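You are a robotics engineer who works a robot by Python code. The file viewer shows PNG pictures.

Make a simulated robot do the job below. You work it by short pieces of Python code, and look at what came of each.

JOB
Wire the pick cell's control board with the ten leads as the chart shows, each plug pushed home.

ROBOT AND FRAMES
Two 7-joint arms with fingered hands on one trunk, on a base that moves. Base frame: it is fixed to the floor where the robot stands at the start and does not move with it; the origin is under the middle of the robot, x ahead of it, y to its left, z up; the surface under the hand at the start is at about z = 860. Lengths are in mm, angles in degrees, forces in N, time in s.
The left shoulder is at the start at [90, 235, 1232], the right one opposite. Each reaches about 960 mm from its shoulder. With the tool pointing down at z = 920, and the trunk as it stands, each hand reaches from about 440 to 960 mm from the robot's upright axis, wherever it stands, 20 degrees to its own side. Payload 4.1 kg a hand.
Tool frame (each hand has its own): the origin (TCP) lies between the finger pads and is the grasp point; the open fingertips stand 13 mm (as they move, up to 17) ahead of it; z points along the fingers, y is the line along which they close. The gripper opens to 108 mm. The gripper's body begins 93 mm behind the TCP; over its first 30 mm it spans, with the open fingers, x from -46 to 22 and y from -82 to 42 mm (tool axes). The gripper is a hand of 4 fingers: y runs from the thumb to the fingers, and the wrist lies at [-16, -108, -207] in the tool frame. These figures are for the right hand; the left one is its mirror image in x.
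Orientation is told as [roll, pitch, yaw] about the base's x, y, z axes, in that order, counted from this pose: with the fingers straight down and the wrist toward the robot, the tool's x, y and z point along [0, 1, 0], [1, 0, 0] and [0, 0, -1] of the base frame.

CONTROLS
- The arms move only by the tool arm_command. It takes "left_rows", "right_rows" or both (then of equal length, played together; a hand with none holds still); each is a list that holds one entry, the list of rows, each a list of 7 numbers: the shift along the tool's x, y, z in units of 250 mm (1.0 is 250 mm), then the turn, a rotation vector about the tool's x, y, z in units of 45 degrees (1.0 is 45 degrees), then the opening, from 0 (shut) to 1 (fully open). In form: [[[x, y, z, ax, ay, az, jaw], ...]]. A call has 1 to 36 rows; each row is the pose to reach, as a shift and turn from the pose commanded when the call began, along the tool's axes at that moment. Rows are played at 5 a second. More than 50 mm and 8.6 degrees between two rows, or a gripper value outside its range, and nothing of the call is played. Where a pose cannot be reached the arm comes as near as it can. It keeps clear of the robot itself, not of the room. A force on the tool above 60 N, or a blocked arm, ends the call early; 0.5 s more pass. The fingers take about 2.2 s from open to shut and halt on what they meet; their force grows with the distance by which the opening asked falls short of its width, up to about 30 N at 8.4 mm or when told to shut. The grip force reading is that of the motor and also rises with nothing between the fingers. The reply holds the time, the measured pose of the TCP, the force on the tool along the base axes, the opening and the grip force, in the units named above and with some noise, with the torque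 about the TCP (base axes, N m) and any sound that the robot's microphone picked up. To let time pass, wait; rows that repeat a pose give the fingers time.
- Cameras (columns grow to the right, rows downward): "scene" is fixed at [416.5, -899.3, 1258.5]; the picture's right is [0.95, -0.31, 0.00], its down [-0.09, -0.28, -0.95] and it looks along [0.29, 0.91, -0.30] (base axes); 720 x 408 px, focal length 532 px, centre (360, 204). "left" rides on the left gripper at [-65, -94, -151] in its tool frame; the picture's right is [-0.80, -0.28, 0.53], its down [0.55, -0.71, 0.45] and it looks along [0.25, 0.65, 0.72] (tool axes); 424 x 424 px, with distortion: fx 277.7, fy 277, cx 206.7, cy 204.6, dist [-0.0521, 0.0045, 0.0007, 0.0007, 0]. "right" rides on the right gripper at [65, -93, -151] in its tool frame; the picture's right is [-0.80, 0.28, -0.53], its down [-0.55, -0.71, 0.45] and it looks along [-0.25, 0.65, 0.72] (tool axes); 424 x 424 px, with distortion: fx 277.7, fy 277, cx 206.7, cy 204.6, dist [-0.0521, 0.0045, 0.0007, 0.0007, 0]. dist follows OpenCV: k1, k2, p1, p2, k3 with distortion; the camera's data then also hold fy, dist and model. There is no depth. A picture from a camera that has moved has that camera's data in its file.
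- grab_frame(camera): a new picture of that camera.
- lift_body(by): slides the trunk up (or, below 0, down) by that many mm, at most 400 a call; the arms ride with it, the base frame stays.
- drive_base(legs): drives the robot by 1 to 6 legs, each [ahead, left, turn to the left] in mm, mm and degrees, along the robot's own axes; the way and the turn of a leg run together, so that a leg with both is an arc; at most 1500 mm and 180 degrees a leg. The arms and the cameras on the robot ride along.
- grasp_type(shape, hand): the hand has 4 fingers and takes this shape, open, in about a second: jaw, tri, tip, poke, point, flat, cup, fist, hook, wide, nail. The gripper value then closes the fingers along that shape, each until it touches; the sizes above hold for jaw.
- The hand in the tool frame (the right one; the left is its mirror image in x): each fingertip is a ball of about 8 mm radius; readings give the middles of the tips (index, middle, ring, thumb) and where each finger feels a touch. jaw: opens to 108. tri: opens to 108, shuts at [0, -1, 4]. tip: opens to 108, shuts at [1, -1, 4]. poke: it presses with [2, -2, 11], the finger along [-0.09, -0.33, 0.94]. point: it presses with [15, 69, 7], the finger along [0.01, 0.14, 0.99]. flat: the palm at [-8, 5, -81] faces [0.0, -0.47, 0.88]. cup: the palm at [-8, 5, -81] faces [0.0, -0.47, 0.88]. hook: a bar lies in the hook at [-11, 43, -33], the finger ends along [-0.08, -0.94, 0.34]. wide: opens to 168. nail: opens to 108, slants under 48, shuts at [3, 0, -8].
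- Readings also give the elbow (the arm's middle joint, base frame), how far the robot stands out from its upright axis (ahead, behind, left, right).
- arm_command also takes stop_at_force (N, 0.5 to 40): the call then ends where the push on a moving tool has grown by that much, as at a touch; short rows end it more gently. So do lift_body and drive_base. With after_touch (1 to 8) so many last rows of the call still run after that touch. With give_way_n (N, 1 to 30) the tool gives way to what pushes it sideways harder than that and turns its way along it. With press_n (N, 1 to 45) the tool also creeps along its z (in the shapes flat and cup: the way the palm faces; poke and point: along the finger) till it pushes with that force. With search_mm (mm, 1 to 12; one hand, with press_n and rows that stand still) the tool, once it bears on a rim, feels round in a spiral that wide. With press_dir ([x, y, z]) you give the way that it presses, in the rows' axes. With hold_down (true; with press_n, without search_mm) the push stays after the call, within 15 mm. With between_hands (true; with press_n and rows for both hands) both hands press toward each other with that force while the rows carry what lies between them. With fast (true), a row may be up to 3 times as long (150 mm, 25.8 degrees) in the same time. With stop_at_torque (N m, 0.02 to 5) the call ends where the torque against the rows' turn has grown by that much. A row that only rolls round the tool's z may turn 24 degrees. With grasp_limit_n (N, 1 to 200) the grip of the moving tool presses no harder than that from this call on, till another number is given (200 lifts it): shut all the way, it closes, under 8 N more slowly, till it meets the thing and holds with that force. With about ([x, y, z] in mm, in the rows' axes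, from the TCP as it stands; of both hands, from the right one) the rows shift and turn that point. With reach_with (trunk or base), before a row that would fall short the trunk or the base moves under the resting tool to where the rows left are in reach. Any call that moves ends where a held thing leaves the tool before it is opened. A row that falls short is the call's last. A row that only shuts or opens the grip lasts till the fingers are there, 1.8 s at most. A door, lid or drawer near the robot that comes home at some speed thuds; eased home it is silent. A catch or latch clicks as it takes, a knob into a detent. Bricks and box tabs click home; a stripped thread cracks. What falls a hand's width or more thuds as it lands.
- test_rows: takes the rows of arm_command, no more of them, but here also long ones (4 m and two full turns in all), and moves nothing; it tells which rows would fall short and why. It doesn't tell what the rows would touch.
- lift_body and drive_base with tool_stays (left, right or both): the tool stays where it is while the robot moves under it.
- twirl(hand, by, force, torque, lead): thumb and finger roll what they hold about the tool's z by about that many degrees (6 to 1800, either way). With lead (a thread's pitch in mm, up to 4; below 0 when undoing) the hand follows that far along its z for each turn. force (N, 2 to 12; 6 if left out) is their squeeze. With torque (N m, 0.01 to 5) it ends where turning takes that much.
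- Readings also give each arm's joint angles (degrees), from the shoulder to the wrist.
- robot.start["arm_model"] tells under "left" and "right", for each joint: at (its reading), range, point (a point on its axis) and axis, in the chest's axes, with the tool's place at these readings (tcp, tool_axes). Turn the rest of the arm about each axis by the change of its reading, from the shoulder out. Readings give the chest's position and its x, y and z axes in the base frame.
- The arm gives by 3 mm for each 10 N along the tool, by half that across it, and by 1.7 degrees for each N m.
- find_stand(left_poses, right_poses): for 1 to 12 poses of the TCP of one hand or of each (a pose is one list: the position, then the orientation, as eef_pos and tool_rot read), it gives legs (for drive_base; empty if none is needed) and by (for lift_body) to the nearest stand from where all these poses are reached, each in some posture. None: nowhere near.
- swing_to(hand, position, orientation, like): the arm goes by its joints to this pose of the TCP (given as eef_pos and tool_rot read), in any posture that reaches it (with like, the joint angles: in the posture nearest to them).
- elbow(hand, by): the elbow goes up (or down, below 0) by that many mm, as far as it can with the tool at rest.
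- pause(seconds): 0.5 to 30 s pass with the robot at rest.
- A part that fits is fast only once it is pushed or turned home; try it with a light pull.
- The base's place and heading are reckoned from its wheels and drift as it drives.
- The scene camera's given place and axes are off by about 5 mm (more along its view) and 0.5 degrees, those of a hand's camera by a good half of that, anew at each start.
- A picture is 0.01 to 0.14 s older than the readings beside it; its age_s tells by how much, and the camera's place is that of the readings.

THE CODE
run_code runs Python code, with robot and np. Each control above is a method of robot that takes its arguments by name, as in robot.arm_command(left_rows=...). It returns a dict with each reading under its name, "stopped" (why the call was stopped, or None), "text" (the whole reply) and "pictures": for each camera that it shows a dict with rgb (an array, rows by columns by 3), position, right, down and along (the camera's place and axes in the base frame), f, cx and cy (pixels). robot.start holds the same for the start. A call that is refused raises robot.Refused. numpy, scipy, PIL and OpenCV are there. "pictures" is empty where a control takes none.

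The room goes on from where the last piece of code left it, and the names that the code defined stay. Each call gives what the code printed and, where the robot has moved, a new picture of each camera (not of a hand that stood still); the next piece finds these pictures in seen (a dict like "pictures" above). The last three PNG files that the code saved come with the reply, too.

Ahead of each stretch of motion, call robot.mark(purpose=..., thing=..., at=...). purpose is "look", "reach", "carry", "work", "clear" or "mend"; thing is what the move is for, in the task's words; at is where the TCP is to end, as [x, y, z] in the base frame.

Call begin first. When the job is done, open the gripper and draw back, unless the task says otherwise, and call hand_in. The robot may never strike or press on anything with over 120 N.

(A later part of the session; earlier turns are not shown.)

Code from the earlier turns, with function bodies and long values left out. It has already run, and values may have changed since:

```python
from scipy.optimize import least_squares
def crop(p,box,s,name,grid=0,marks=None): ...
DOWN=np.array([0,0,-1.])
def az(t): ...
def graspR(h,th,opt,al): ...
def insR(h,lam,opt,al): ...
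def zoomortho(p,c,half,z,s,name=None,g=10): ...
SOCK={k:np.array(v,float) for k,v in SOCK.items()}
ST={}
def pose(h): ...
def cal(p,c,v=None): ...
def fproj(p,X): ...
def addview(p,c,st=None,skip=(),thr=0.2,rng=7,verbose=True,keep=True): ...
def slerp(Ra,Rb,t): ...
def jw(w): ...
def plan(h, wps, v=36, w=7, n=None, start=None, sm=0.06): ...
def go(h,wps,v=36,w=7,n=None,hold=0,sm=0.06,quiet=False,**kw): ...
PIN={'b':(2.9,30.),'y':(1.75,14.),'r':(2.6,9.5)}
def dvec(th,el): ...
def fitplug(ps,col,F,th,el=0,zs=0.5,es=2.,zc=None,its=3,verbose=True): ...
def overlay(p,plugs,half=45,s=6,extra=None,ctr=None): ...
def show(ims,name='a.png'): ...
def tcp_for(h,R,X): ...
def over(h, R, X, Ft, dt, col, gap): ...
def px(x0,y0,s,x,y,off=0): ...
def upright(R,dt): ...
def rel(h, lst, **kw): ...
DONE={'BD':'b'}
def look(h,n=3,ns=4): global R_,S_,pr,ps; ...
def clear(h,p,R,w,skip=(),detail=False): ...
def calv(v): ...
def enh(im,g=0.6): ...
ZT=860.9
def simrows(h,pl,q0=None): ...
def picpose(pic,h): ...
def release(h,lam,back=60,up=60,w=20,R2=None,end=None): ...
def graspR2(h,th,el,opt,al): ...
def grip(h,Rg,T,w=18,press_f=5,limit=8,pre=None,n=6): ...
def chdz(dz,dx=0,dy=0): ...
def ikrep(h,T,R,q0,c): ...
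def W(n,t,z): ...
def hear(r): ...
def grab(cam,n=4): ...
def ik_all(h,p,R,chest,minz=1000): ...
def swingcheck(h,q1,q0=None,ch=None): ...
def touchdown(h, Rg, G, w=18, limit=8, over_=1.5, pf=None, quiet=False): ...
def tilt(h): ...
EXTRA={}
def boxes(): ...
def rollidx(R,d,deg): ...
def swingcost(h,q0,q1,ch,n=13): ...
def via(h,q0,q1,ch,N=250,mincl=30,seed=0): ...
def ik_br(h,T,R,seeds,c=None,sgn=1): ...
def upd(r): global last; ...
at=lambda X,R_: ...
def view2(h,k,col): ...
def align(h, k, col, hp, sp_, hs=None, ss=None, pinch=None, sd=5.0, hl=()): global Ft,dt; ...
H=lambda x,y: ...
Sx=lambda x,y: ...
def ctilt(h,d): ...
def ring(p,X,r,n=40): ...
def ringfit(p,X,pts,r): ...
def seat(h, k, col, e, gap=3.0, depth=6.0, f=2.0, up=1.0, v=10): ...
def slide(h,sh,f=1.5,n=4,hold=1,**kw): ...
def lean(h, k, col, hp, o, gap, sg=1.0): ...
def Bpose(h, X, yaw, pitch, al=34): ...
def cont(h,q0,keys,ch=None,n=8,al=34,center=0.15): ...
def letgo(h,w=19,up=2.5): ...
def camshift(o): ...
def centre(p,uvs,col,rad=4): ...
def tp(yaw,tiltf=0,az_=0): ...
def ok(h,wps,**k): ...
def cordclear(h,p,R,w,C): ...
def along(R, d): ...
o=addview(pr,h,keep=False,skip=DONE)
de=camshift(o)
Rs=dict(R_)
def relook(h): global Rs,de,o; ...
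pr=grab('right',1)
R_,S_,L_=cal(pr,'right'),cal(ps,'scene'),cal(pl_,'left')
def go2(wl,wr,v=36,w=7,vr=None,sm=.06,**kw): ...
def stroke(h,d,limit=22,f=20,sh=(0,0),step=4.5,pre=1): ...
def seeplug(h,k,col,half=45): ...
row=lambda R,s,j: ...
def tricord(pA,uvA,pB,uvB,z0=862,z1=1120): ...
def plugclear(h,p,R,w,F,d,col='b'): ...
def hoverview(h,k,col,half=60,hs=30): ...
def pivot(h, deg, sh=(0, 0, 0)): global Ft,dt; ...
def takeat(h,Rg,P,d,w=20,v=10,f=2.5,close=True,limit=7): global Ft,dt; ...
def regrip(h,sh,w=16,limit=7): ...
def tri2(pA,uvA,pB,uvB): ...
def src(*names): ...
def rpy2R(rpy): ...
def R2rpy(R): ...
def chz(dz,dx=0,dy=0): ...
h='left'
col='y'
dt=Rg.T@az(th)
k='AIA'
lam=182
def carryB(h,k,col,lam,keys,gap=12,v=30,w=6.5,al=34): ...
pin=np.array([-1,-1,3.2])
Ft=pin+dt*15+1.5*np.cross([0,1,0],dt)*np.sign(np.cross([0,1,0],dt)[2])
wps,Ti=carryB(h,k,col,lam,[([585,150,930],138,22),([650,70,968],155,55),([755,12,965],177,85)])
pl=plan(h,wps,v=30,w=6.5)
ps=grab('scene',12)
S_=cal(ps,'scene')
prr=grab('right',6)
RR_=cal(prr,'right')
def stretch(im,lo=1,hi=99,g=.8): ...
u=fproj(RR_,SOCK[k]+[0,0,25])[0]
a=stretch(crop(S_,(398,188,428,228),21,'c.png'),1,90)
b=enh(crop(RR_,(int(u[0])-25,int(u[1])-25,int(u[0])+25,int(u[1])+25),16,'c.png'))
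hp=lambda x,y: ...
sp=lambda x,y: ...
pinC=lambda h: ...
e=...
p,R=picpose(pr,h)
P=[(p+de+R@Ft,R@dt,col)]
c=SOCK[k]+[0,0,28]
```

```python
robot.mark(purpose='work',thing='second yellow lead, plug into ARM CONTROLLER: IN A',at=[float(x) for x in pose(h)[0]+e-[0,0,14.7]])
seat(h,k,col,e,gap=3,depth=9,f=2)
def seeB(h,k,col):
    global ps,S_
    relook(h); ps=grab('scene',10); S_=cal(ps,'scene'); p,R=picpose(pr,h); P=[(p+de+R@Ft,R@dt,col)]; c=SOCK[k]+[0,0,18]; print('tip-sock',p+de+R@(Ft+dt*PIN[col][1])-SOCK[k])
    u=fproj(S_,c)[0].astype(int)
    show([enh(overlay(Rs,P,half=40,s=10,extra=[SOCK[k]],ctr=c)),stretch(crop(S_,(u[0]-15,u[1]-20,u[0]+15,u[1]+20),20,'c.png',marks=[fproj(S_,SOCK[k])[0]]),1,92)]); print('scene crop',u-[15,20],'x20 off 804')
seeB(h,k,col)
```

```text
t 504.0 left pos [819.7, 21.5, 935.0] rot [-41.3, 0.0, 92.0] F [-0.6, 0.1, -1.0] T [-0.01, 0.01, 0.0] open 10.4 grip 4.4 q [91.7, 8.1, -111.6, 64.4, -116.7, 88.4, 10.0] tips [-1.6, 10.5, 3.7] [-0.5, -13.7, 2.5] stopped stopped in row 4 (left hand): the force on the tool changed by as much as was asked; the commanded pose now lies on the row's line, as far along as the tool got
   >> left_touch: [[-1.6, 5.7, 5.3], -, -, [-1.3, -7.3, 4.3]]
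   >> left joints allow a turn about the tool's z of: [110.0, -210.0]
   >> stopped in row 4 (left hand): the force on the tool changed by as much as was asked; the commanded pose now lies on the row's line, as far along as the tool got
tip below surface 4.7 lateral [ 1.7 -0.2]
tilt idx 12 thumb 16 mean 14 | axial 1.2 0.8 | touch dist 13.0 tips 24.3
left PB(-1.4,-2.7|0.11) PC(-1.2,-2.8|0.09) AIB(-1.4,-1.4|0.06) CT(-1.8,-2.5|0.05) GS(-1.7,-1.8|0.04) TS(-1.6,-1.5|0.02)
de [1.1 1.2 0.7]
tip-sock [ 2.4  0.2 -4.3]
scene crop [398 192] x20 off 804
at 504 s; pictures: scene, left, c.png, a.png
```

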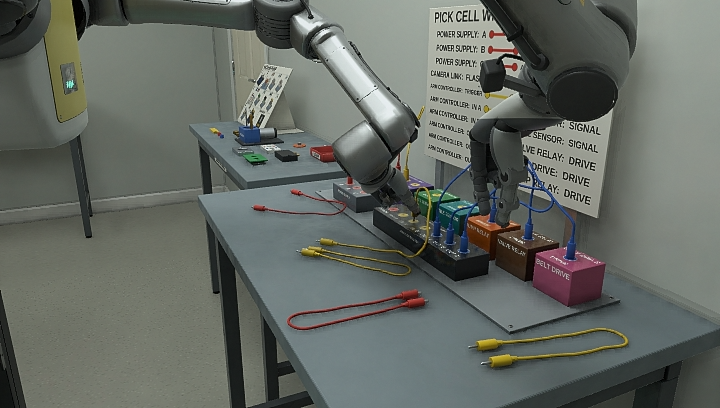

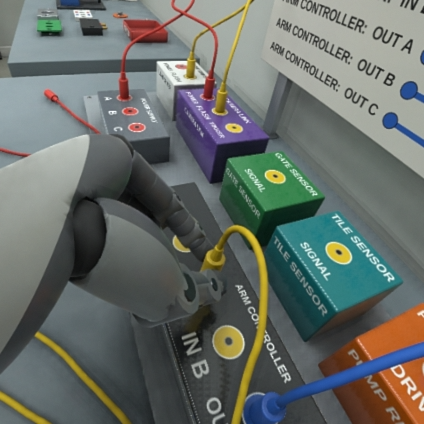

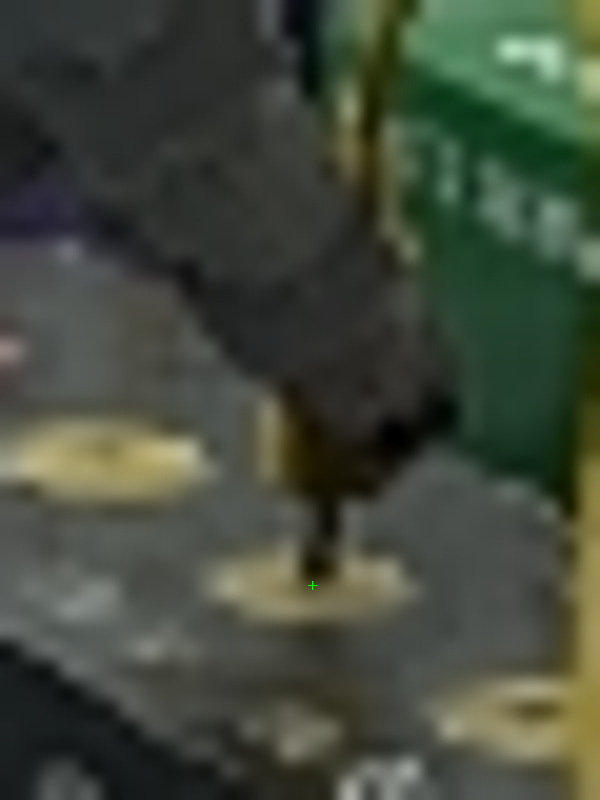

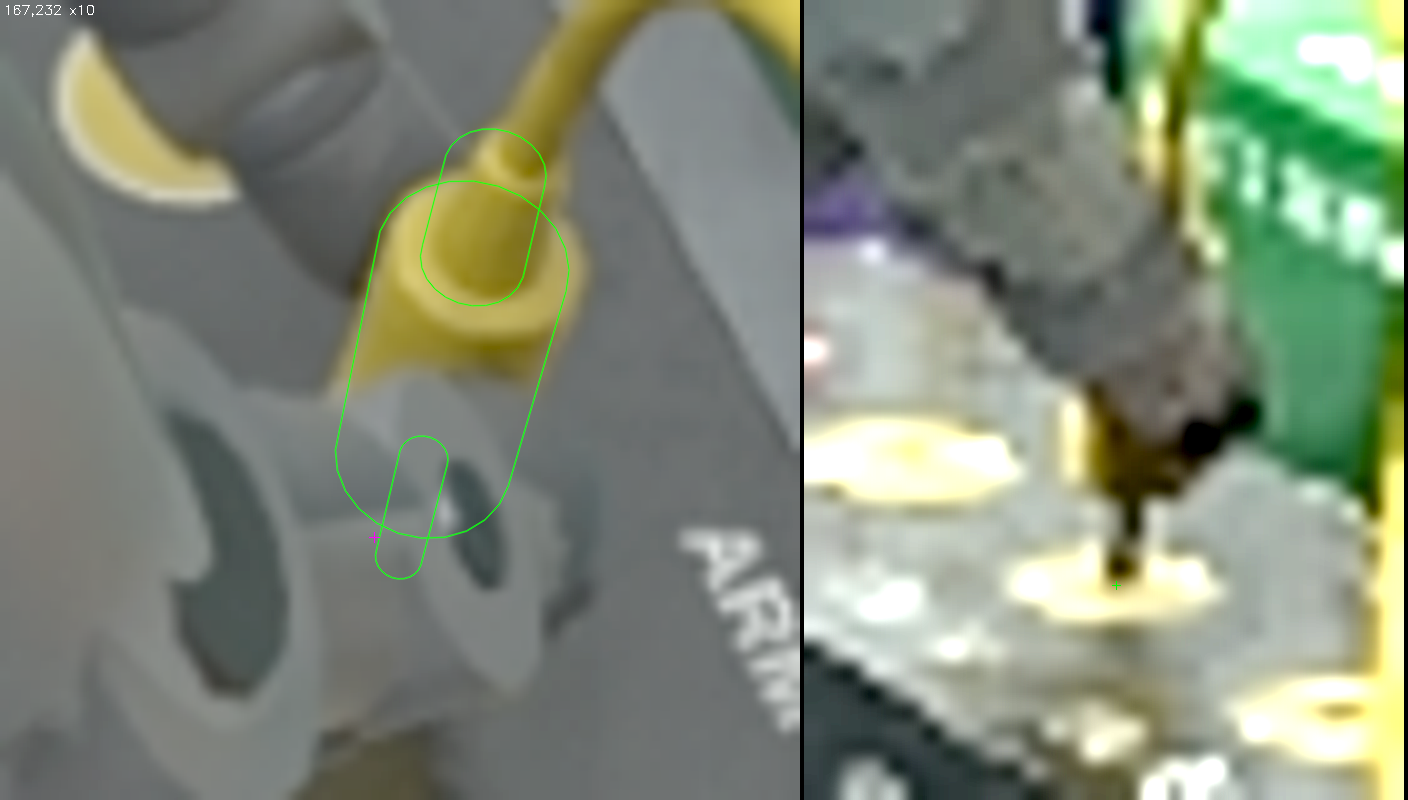

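```python
hp=lambda x,y:px(167,232,10,x,y)
u,gap,de_,tc=lean(h,k,col,[(-25,hp(487,262),.5),(-35,hp(517,160),1.)],o,10.2,sg=.8)
```

```text
top leans [9.1 1.4] gap 10.1 sd [1.3 1.7 0.8] res [-0.4 -0.4  0.5  0.7 -0.1] de [1.1 1.2 0.7]
pinch - socket [ 0.8  1.5 25.5] tip centres - socket [-0.6  0.7 26.5]
at 504 s; pictures: none, as the robot has not moved
```

```python
stroke(h,16,limit=18,f=16,sh=(-1.8,-.3)); seeB(h,k,col)
```

```text
t 505.5 left pos [812.4, 21.7, 922.2] rot [-41.3, 0.0, 92.0] F [-11.3, 0.5, 5.2] T [0.02, -0.01, 0.02] open 8.3 grip 12.8 q [90.4, 7.2, -112.2, 63.6, -117.2, 88.0, 10.7] tips [-1.7, 6.5, 3.4] [-0.9, -8.6, 2.4] stopped None
   >> left_touch: [[-4.2, 2.6, 4.6], -, -, [-4.6, -4.6, 4.7]]
   >> left joints allow a turn about the tool's z of: [100.0, -230.0]
moved [ -7.3   0.2 -12.8]
tilt idx 34 thumb 47 mean 41 | axial -0.7 -0.7 | touch dist 7.2 tips 15.2
left PB(-1.2,-3.8|0.16) PC(-1.0,-3.4|0.09) AIB(-1.4,-1.9|0.07) CT(-1.9,-3.7|0.06) GS(-2.0,-2.8|0.04) TS(-2.0,-2.2|0.02)
de [1.  1.6 1. ]
tip-sock [ -3.5   0.1 -16.4]
scene crop [398 192] x20 off 804
at 506 s; pictures: scene, left, c.png, a.png
```

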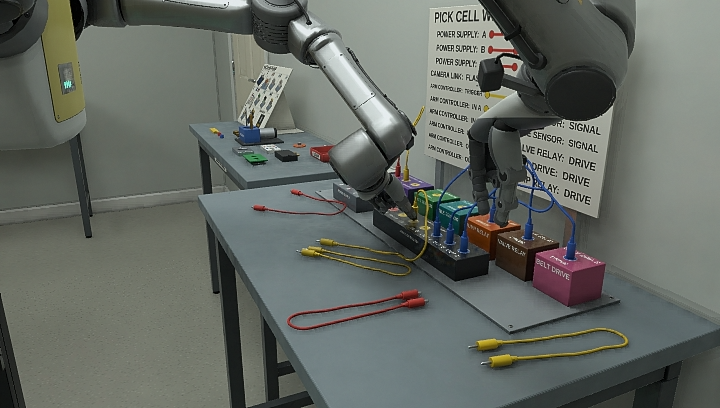

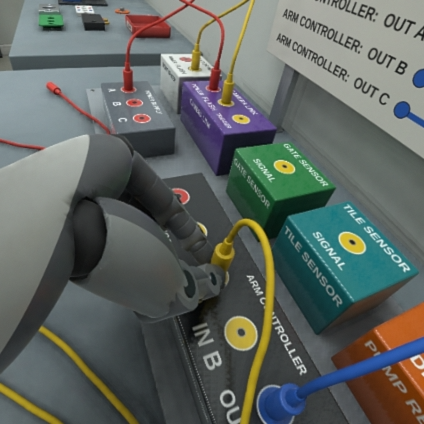

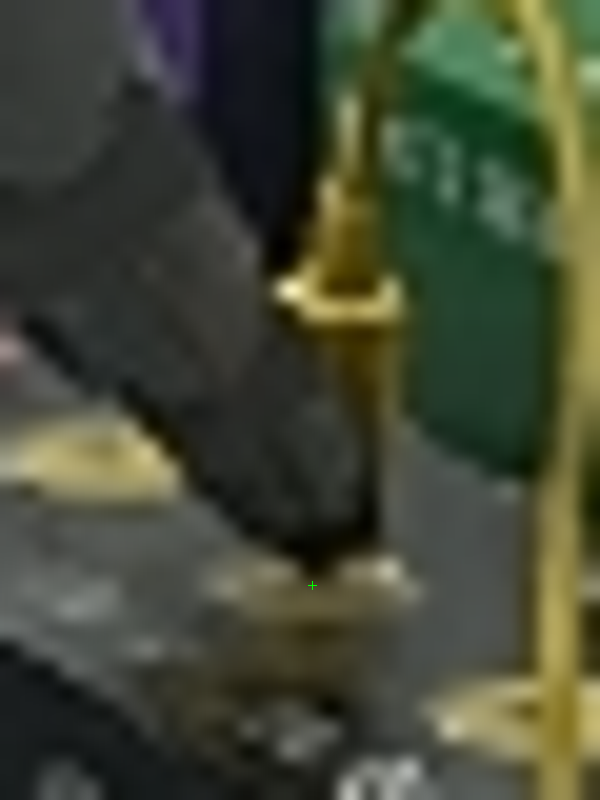

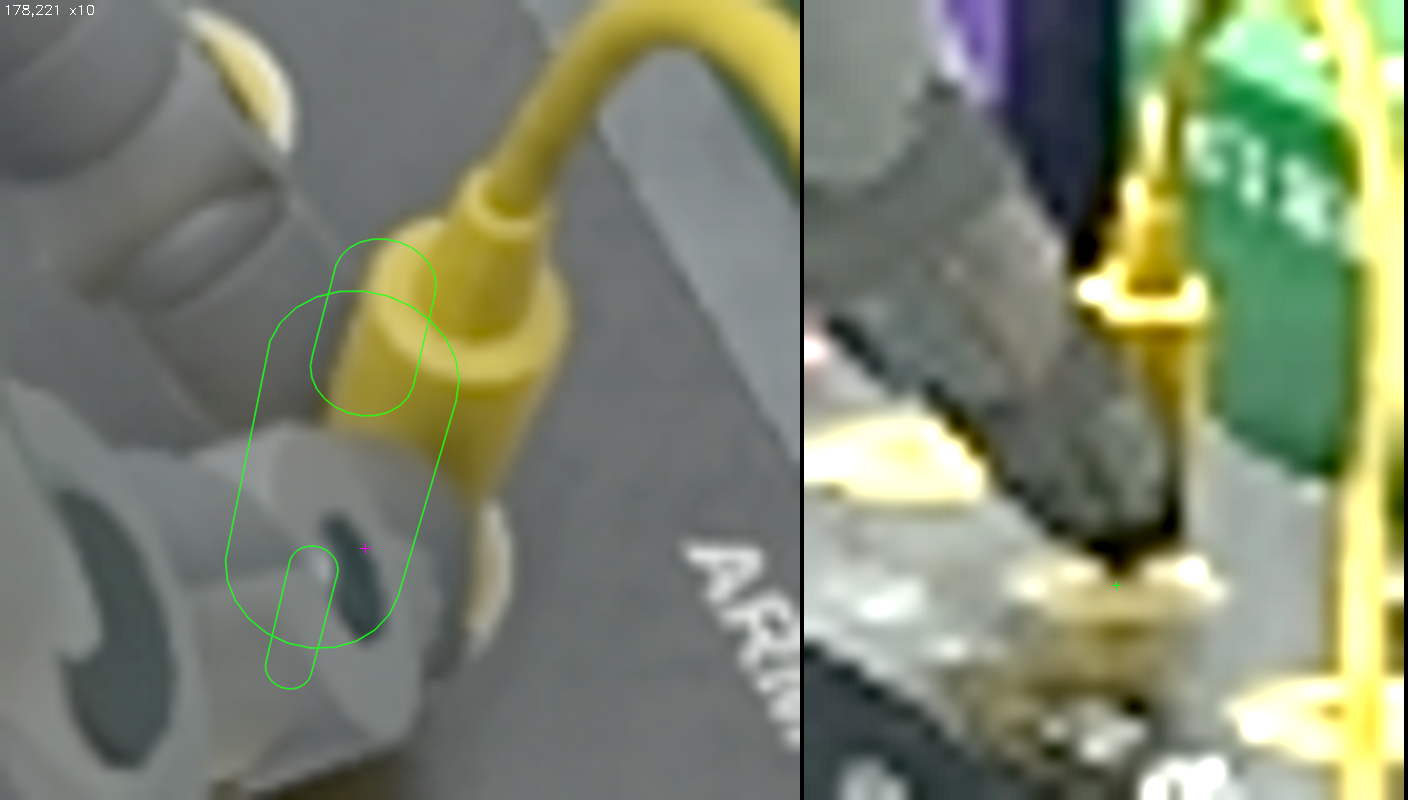

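```python
hp=lambda x,y:px(178,221,10,x,y); sp=lambda x,y:px(398,192,20,x,y,804)
def lean2(h,k,hp_,sp_,gap=7):
    def un(x): u=np.array([x[0],x[1],1.]); return u/np.linalg.norm(u)
    def res(x):
        u=un(x); return np.r_[np.concatenate([(fproj(Rs,SOCK[k]+u*(x[2]-s))[0]-uv)/g for s,uv,g in hp_]+[(fproj(S_,SOCK[k]+u*(x[2]-s))[0]-uv)/g for s,uv,g in sp_]),(x[2]-gap)/4]
    s=least_squares(res,[0,0,gap]); u=un(s.x); print('top leans',100*u[:2],'gap %.1f'%s.x[2],'sd',np.sqrt(np.diag(np.linalg.inv(s.jac.T@s.jac)))*[100,100,1],'res',s.fun)
    p,R=picpose(pr,h); c=np.array(ST[h+'_fingertips']); tc=p+de+R@(c[0]+c[3])/2; print('tip centres - socket',tc-SOCK[k]); return u,s.x[2],tc-SOCK[k]
u,gap,tc=lean2(h,k,[(-25,hp(468,298),.5),(-35,hp(506,197),1.)],[(-25,sp(1145,296),.4),(-35,sp(1156,185),.8)])
```

```text
top leans [7.1 0.2] gap 5.4 sd [1.6 2.3 0.9] res [-0.1 -0.2  0.1  0.3  0.1 -0.4 -0.   0.7 -0.4]
tip centres - socket [-6.5  1.1 14.8]
at 506 s; pictures: none, as the robot has not moved
```

```python
robot.mark(purpose='mend',thing='second yellow lead, plug in IN A: centred grip',at=[820.,21.,929.])
dt=pose(h)[1].T@DOWN
regrip(h,[2.2,-.8,9.5])
```

```text
t 508.4 left pos [819.6, 21.1, 928.9] rot [-41.3, 0.0, 92.0] F [-0.6, 0.1, -0.3] T [0.03, 0.03, 0.02] open 7.3 grip 6.9 q [91.1, 7.5, -111.9, 63.5, -116.9, 88.1, 10.0] tips [-0.9, 12.3, 4.5] [-0.2, -13.8, 2.8] stopped None
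   >> left_touch: [[-0.3, 5.8, 5.2], -, -, [-0.6, -5.9, 3.7]]
   >> left joints allow a turn about the tool's z of: [100.0, -210.0]
tilt idx 0 thumb 6 mean 3 | axial 0.9 0.4 | touch dist 11.8 tips 26.2
at 508 s; pictures: scene, left
```

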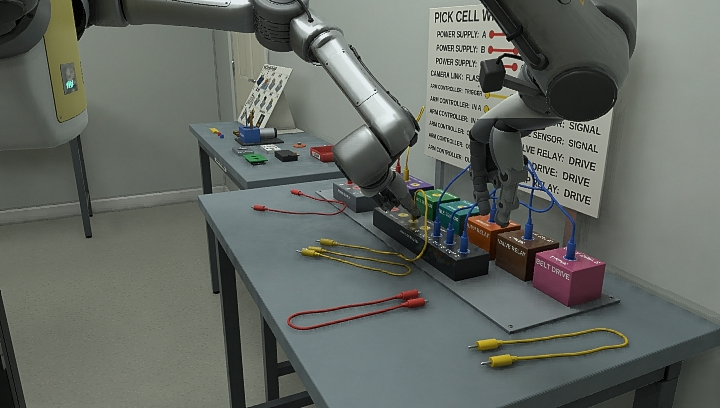

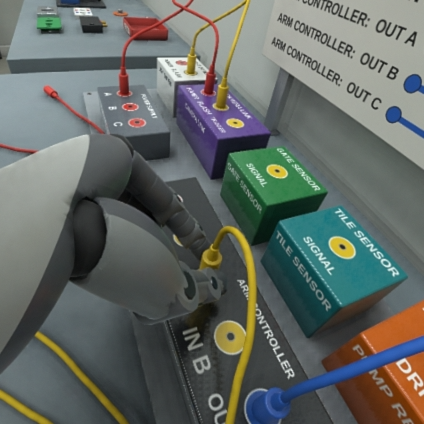

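```python
robot.mark(purpose='work',thing='second yellow lead, plug into ARM CONTROLLER: IN A',at=[820.,21.,923.])
stroke(h,11.5,limit=20,f=17,sh=(.6,0)); seeB(h,k,col)
```

```text
!! heard: snap
t 509.7 left pos [819.4, 19.8, 921.3] rot [-41.7, 0.0, 92.0] F [-1.7, -0.1, 10.6] T [-0.04, -0.05, 0.0] open 7.5 grip 20.2 q [90.3, 6.9, -112.2, 62.3, -117.5, 87.7, 10.1] tips [-2.4, 11.8, 3.6] [-1.3, -10.6, 3.0] stopped None
   >> left_touch: [[-2.1, 7.1, 3.6], -, -, [-1.4, -6.2, 3.0]]
   >> left joints allow a turn about the tool's z of: [100.0, -230.0]
   >> heard: snap
moved [-0.2 -1.3 -7.6]
tilt idx -3 thumb 1 mean -1 | axial 0.2 -0.1 | touch dist 13.3 tips 22.4
left PB(-1.3,-0.1|0.14) PC(-1.1,0.1|0.09) CT(-0.8,0.1|0.06) GS(-0.5,-0.2|0.04) TS(-0.4,-0.4|0.02)
de [ 1.1  0.9 -0.6]
tip-sock [  2.4  -0.7 -17.3]
scene crop [398 192] x20 off 804
at 510 s; pictures: scene, left, c.png, a.png
```

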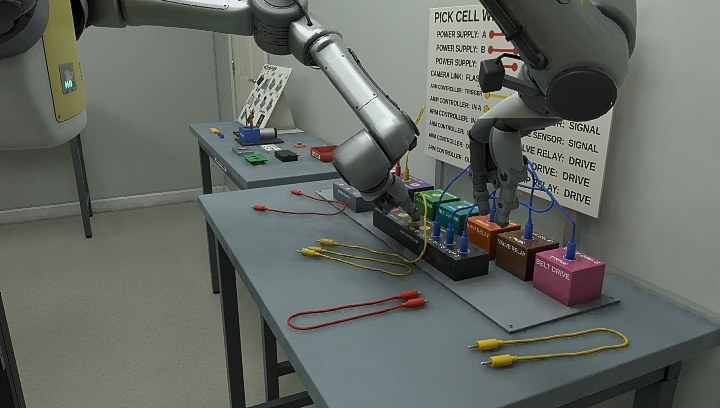

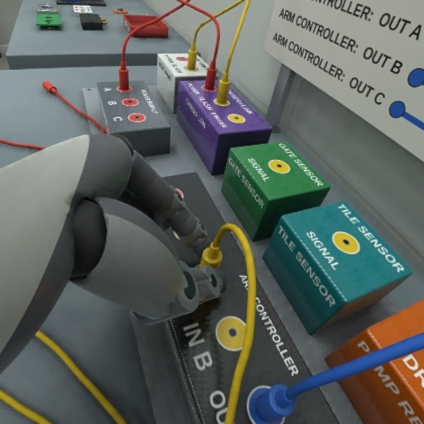

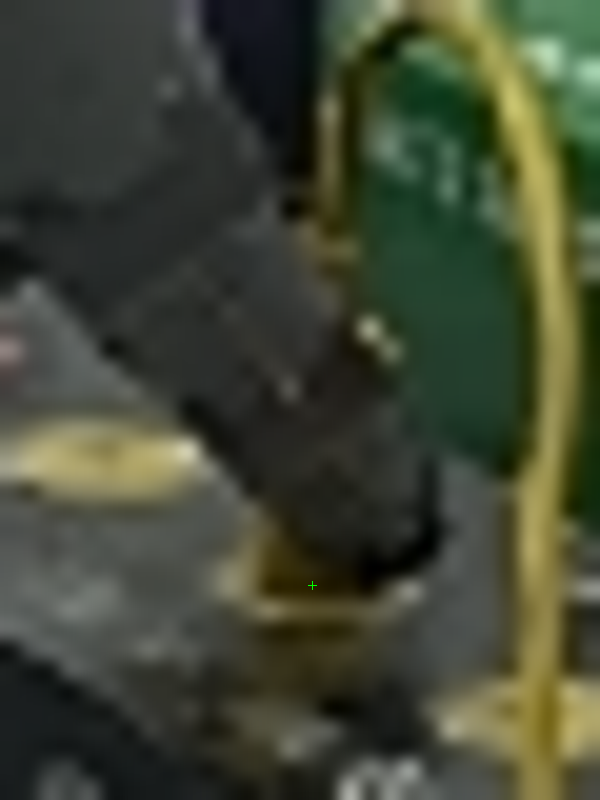

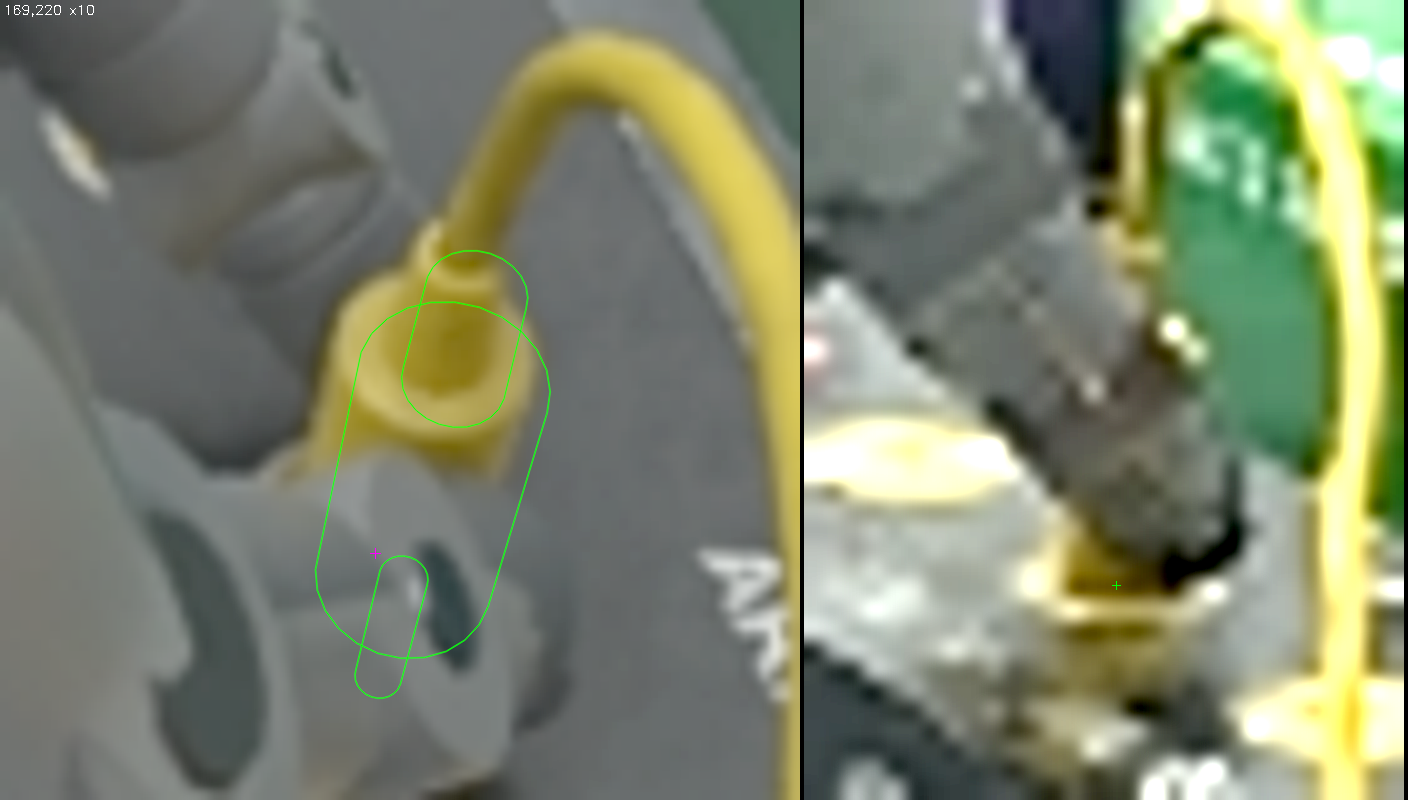

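```python
DONE['AIA']='y'
prr=grab('right',4); RR_=cal(prr,'right'); orr=addview(prr,'right',keep=False,skip=DONE); RsR=dict(RR_); RsR['position']=RR_['position']+camshift(orr)
a=enh(zoomortho(RsR,(700,10),130,ZT+5,3.2,g=20)); b=enh(zoomortho(S_,(700,10),130,ZT+5,3.2,g=20)); show([a,b])
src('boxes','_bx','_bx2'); print(EXTRA)
```

```text
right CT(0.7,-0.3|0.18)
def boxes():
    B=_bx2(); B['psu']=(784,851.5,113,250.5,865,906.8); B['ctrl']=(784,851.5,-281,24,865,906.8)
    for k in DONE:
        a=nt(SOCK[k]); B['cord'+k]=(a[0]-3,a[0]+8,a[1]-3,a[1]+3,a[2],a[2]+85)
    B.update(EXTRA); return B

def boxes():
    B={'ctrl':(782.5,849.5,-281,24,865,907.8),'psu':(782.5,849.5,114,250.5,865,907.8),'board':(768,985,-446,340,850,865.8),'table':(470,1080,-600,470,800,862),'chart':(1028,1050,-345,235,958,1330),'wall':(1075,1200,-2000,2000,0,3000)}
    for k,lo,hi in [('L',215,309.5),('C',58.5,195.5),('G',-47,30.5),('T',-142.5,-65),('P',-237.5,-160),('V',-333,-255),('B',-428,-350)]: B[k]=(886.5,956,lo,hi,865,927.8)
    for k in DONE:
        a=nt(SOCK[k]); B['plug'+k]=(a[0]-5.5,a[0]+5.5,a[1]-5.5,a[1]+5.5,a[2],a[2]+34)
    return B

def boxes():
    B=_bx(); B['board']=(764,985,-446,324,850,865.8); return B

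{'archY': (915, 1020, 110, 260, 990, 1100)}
at 510 s; pictures: a.png
```

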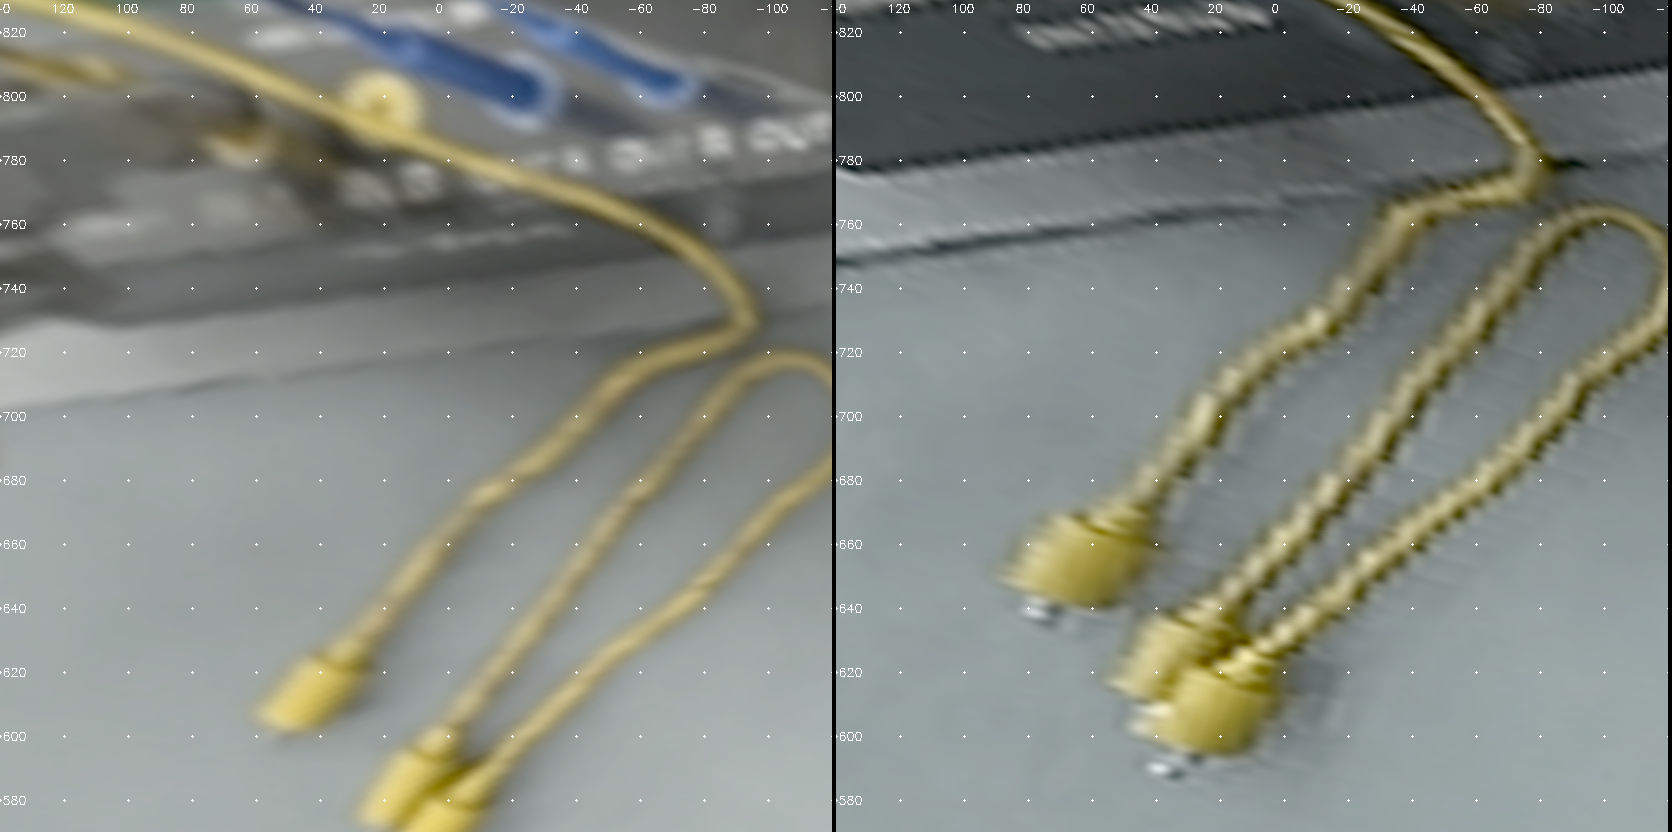

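```python
RsR=dict(RR_); RsR['position']=RR_['position']+[.3,-1.3,-1.9]
Fa,tha,_=fitplug([S_,RsR],'y',[646,70,867.2],138)
G=Fa-15*az(tha); G[2]=868.5
pa,Ra=pose(h)
for yaw in (tha,tha-6):
    T,Rg=Bpose(h,G,yaw,0); print(clear(h,T,Rg,19,('table',),True))
    wps=[(pa+[0,0,8]-Ra[:,2]*42,Ra,jw(20)),(np.array([720,60,975]),slerp(Ra,Rg,.4),jw(19)),(np.array([665,62,935]),slerp(Ra,Rg,.85),jw(19)),(T+[0,0,22],Rg,jw(19))]
    pl=plan(h,wps+[(T,Rg,jw(19))],start=(pa+[0,0,4],Ra,jw(20))); q=simrows(h,pl); ok(h,wps+[(T,Rg,jw(19))])
for a,b,j in pl[::2]: print(a.round(),clear(h,a,b,20,('table',),True))
for lam in (120,135,150,165,180):
    print(lam,cont(h,q,[(G,tha,0),(G+[40,0,70],tha,25),(SOCK['TS']+[-70,60,70],lam,80),(SOCK['TS']+[0,0,30],lam,90)])[1], clear(h,*Bpose(h,SOCK['TS']+[0,0,15],lam,90),10,('T',),True))
```

```text
plug F [645.3  64.5 866.5] th 133.2 el -3.4 dr [-0.5 -0.3] rms 0.13
(39.4, 'ctrl', [-5.0, 25.0, -100.0])
sim: q [81, -7, -120, 34, -95, 109, -100] worst 0 minmarg 6 arm 83 maxstep 8 elbow [ 548.   76. 1208.]
20 rows: every row is in reach
(45.5, 'board', [-9.0, 36.0, -62.0])
sim: q [83, -7, -121, 40, -97, 106, -99] worst 0 minmarg 8 arm 83 maxstep 8 elbow [ 553.   77. 1219.]
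21 rows: every row is in reach
[814.  20. 931.] (3.4, 'plugAIA', [-1.0, 17.0, 2.0])
[785.  24. 959.] (26.2, 'cordAIA', [-1.0, -18.0, 2.0])
[761.  36. 967.] (49.0, 'cordAIA', [-1.0, -18.0, 2.0])
[739.  49. 971.] (67.6, 'ctrl', [-1.0, 17.0, 2.0])
[719.  59. 972.] (78.0, 'ctrl', [-1.0, 22.0, 5.0])
[703.  61. 962.] (81.3, 'ctrl', [-1.0, 22.0, 5.0])
[687.  61. 951.] (83.7, 'ctrl', [-4.0, 28.0, -14.0])
[673.  61. 939.] (76.4, 'cordAIA', [-5.0, 25.0, -100.0])
[662.  57. 915.] (66.3, 'ctrl', [-8.0, 39.0, -40.0])
[658.  52. 877.] (47.7, 'ctrl', [-5.0, 25.0, -100.0])
120 q [82, 31, -94, 66, -136, 41, -56] worst 0 mg 8 step 6 tot 91 |q6|min 41 elb [ 592.  306. 1289.] (22.8, 'G', [28.0, 29.0, -38.0])
135 q [87, 25, -102, 65, -133, 52, -38] worst 0 mg 8 step 6 tot 86 |q6|min 52 elb [ 600.  258. 1311.] (22.7, 'G', [28.0, 29.0, -38.0])
150 q [90, 18, -106, 58, -126, 62, -28] worst 0 mg 8 step 7 tot 93 |q6|min 62 elb [ 600.  211. 1313.] (19.9, 'cordAIA', [29.0, -30.0, -126.0])
165 q [90, 11, -107, 47, -119, 71, -24] worst 0 mg 8 step 7 tot 104 |q6|min 71 elb [ 595.  165. 1300.] (11.8, 'cordAIA', [30.0, -10.0, -115.0])
180 q [88, 2, -106, 29, -113, 79, -24] worst 0 mg 8 step 8 tot 118 |q6|min 79 elb [ 578.  111. 1270.] (7.3, 'cordAIA', [30.0, 10.0, -105.0])
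at 510 s; pictures: scene
```

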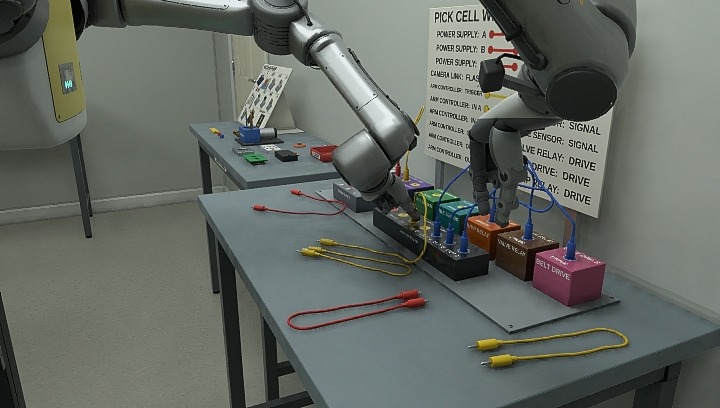

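```python
T,Rg=Bpose(h,G,tha,0)
wps=[(pa+[0,0,8]-Ra[:,2]*42,Ra,jw(20)),(np.array([720,60,975]),slerp(Ra,Rg,.4),jw(20)),(np.array([665,62,935]),slerp(Ra,Rg,.85),jw(20)),(T+[0,0,22],Rg,jw(20))]
robot.mark(purpose='clear',thing='second yellow lead, plug in ARM CONTROLLER: IN A',at=[float(x) for x in wps[0][0]])
letgo(h,20,up=4.5)
robot.mark(purpose='reach',thing='second yellow lead, other plug',at=[float(x) for x in T])
go(h,wps,grasp_limit_n=7)
def flatlook(h,col,F,th):
    look(h); F,th,el=fitplug([R_,S_],col,F,th); F,th,el=fitplug([R_],col,F,th,zs=.3,es=.5)
    show([enh(overlay(R_,[(F,dvec(th,el),col)],half=60,s=7)),enh(overlay(S_,[(F,dvec(th,el),col)],half=30,s=14))]); return F,th
F,th=flatlook(h,col,Fa,tha)
```

```text
released [0.1, 0.5, -0.3] None
t 515.5 left pos [659.1, 52.2, 894.7] rot [56.2, -0.1, 43.4] F [0.4, 0.1, 0.7] T [-0.02, -0.03, 0.02] open 20.8 grip 0.0 q [82.5, -3.7, -113.1, 39.8, -100.6, 112.6, -97.5] tips [-0.9, 18.3, 4.7] [0.8, -18.7, 2.4] stopped None
   >> left joints allow a turn about the tool's z of: [80.0, -10.0]
   err [1.7 0.1 2. ] ang 0.3
plug F [644.2  65.4 867.7] th 138.8 el -0.3 dr [-0.5 -0.5] rms 0.09
plug F [643.6  67.  867.4] th 139.6 el 0.1 dr [-0.5] rms 0.07
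at 515 s; pictures: scene, left, a.png
```

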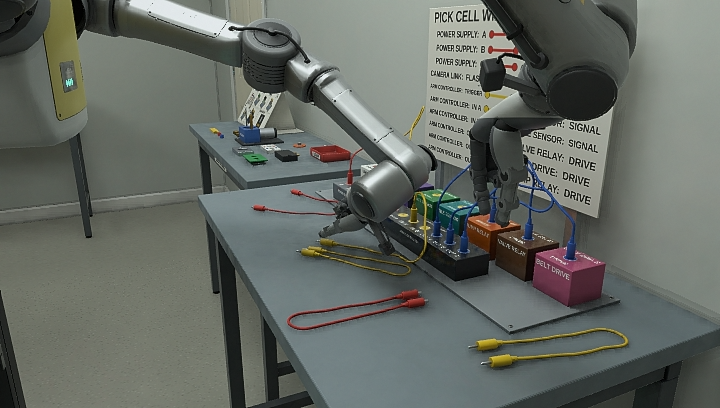

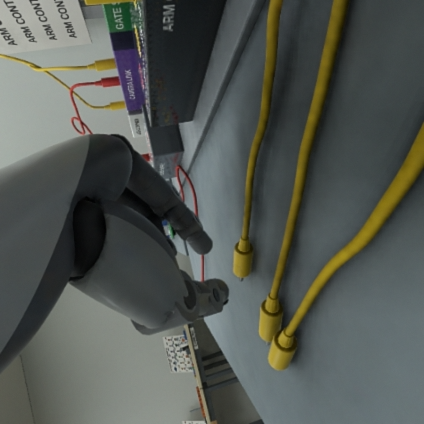

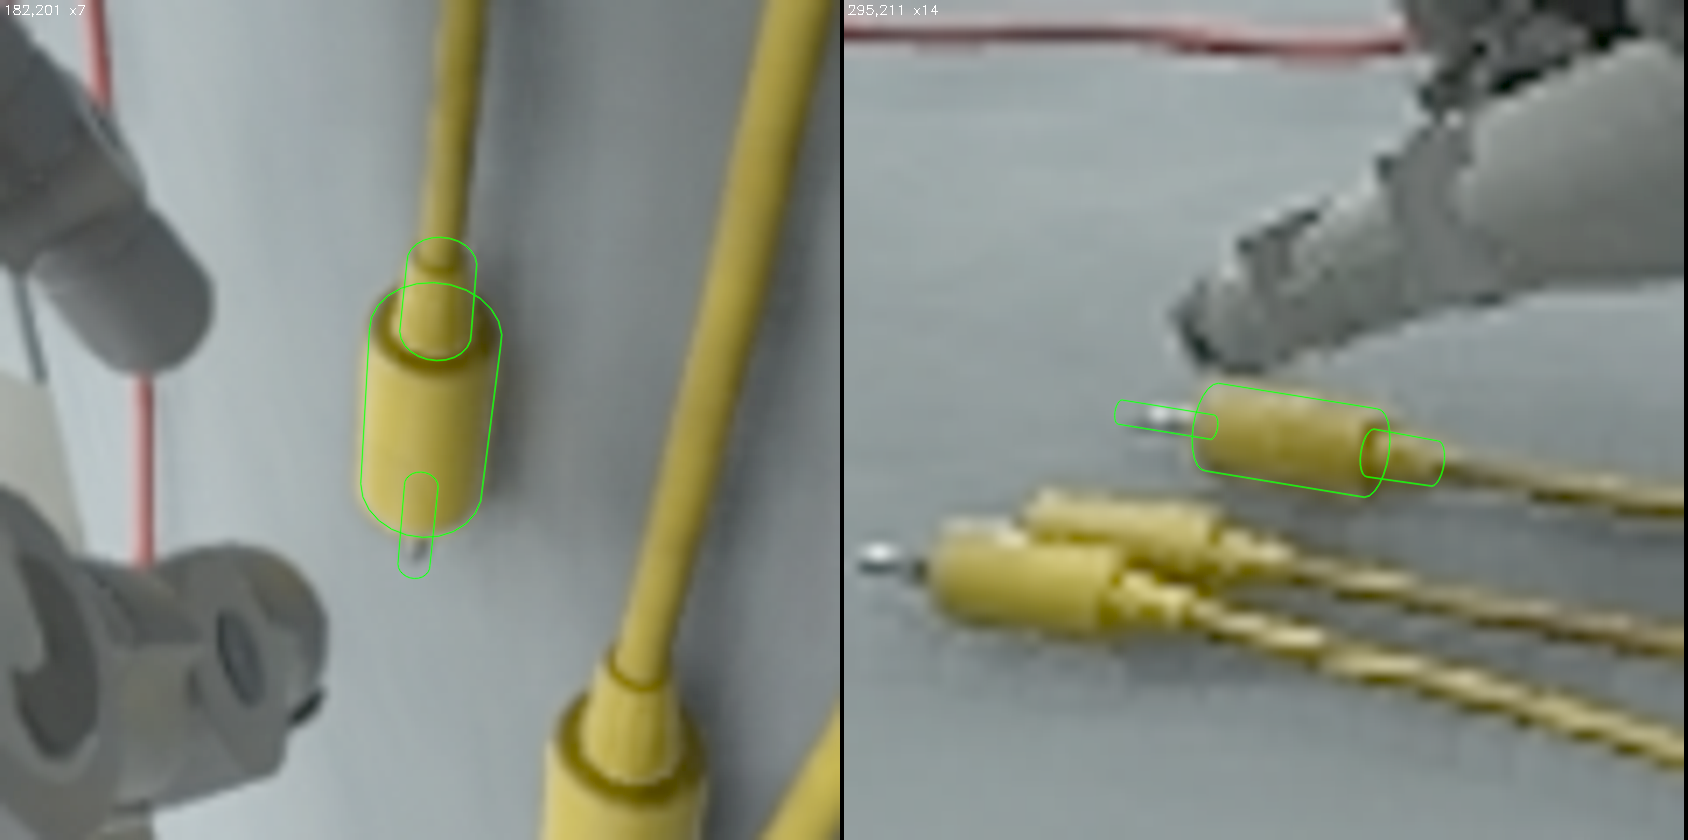

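```python
k='TS'; lam=135; yaw=133.5
G=F-15*az(th); G[2]=867.2; Rg=graspR(h,yaw,'B',34)
def presetB(h,Rg,th):
    global dt,Ft
    dt=Rg.T@az((th+np.degrees(np.arctan2(Rg[1,2],Rg[0,2]))%360)/2 if abs(th-np.degrees(np.arctan2(Rg[1,2],Rg[0,2]))%360)<30 else th)
    n=np.cross([0,1,0],dt); n*=np.sign(n[2])/np.linalg.norm(n); Ft=np.array([-1. if h=='left' else 1.,-1,3.2])+dt*15+2*n
presetB(h,Rg,th); print(Ft,dt)
keys=[([670,45,935],134,22),([745,32,1030],135,60),([850,28,1060],135,88),([918,20,1010],135,90)]
wps,Ti=carryB(h,k,col,lam,keys); T=tcp_for(h,Rg,G)
pl=plan(h,[(T,Rg,0)]+wps,v=32,w=6.5); simrows(h,pl); print(min((clear(h,a,b,8,('table',),True) for a,b,j in pl),key=lambda x:x[0]))
if ok(h,[(T-[0,0,2],Rg,0)]+wps):
    T=touchdown(h,Rg,G,w=20,limit=8,pf=4)
    robot.mark(purpose='carry',thing='second yellow lead, other plug to TILE SENSOR: SIGNAL',at=[float(x) for x in Ti])
    rel(h,[([0,0,3],0.),([0,0,9],0.),([0,0,15],0.)]); print(ST[h+'_touch']); tl=ctilt(h,dt)
    if tl is not None and tl<19:
        go(h,wps,v=32,w=6.5); ctilt(h,dt); seeB(h,k,col)
```

```text
[ 5.7 -1.8 16.7] [ 0.6 -0.1  0.8]
sim: q [85, 26, -97, 68, -140, 58, -38] worst 0 minmarg 3 arm 97 maxstep 9 elbow [ 600.  269. 1306.]
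(32.4, 'T', [-1.0, -12.0, 2.0])
21 rows: every row is in reach
down [ 0.1 -0.9  1.8] [-0.6, -0.1, 1.1] stop None
t 520.1 left pos [655.9, 52.9, 870.1] rot [56.0, -0.2, 43.2] F [-0.1, 0.9, 4.5] T [0.05, -0.02, -0.01] open 9.2 grip 8.0 q [77.2, -3.9, -104.2, 37.7, -112.7, 115.4, -98.9] tips [-1.4, 9.5, 2.9] [-0.2, -13.5, 3.4] stopped None
   >> left_touch: [[-2.2, 5.9, 6.6], -, -, [-0.9, -7.3, 3.7]]
   >> left joints allow a turn about the tool's z of: [80.0, -10.0]
moved [-1.2  0.1 -0.2]
contact vec idx [-0.8 -3.6  3.7] thumb [-0.7  6.2  0.3] touch dist 13.6 tips 23.0
[[-2.0, 5.3, 5.4], None, None, [-0.7, -7.9, 4.1]]
tilt idx -2 thumb 4 mean 1 | axial -0.1 0.2 | touch dist 13.3 tips 24.9
t 525.7 left pos [927.5, 22.4, 969.1] rot [-34.2, -2.7, 44.9] F [0.4, -0.3, 0.0] T [-0.04, 0.01, -0.04] open 8.2 grip 3.8 q [85.2, 27.2, -95.4, 69.6, -140.1, 58.6, -38.9] tips [-0.7, 9.7, 5.4] [-0.7, -14.1, 2.7] stopped None
   >> left_touch: [[-1.9, 5.5, 4.6], -, -, [-1.5, -8.0, 4.2]]
   >> left joints allow a turn about the tool's z of: [30.0, -90.0]
   err [ 2.   0.3 -1.4] ang 0.4
tilt idx 7 thumb 14 mean 11 | axial -1.1 0.5 | touch dist 13.5 tips 24.0
left AP(0.7,-1.2|0.03)
de [-0.6  0.8  0.6]
tip-sock [ 1.3  1.5 12.1]
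scene crop [447 178] x20 off 804
at 526 s; pictures: scene, left, c.png, a.png
```

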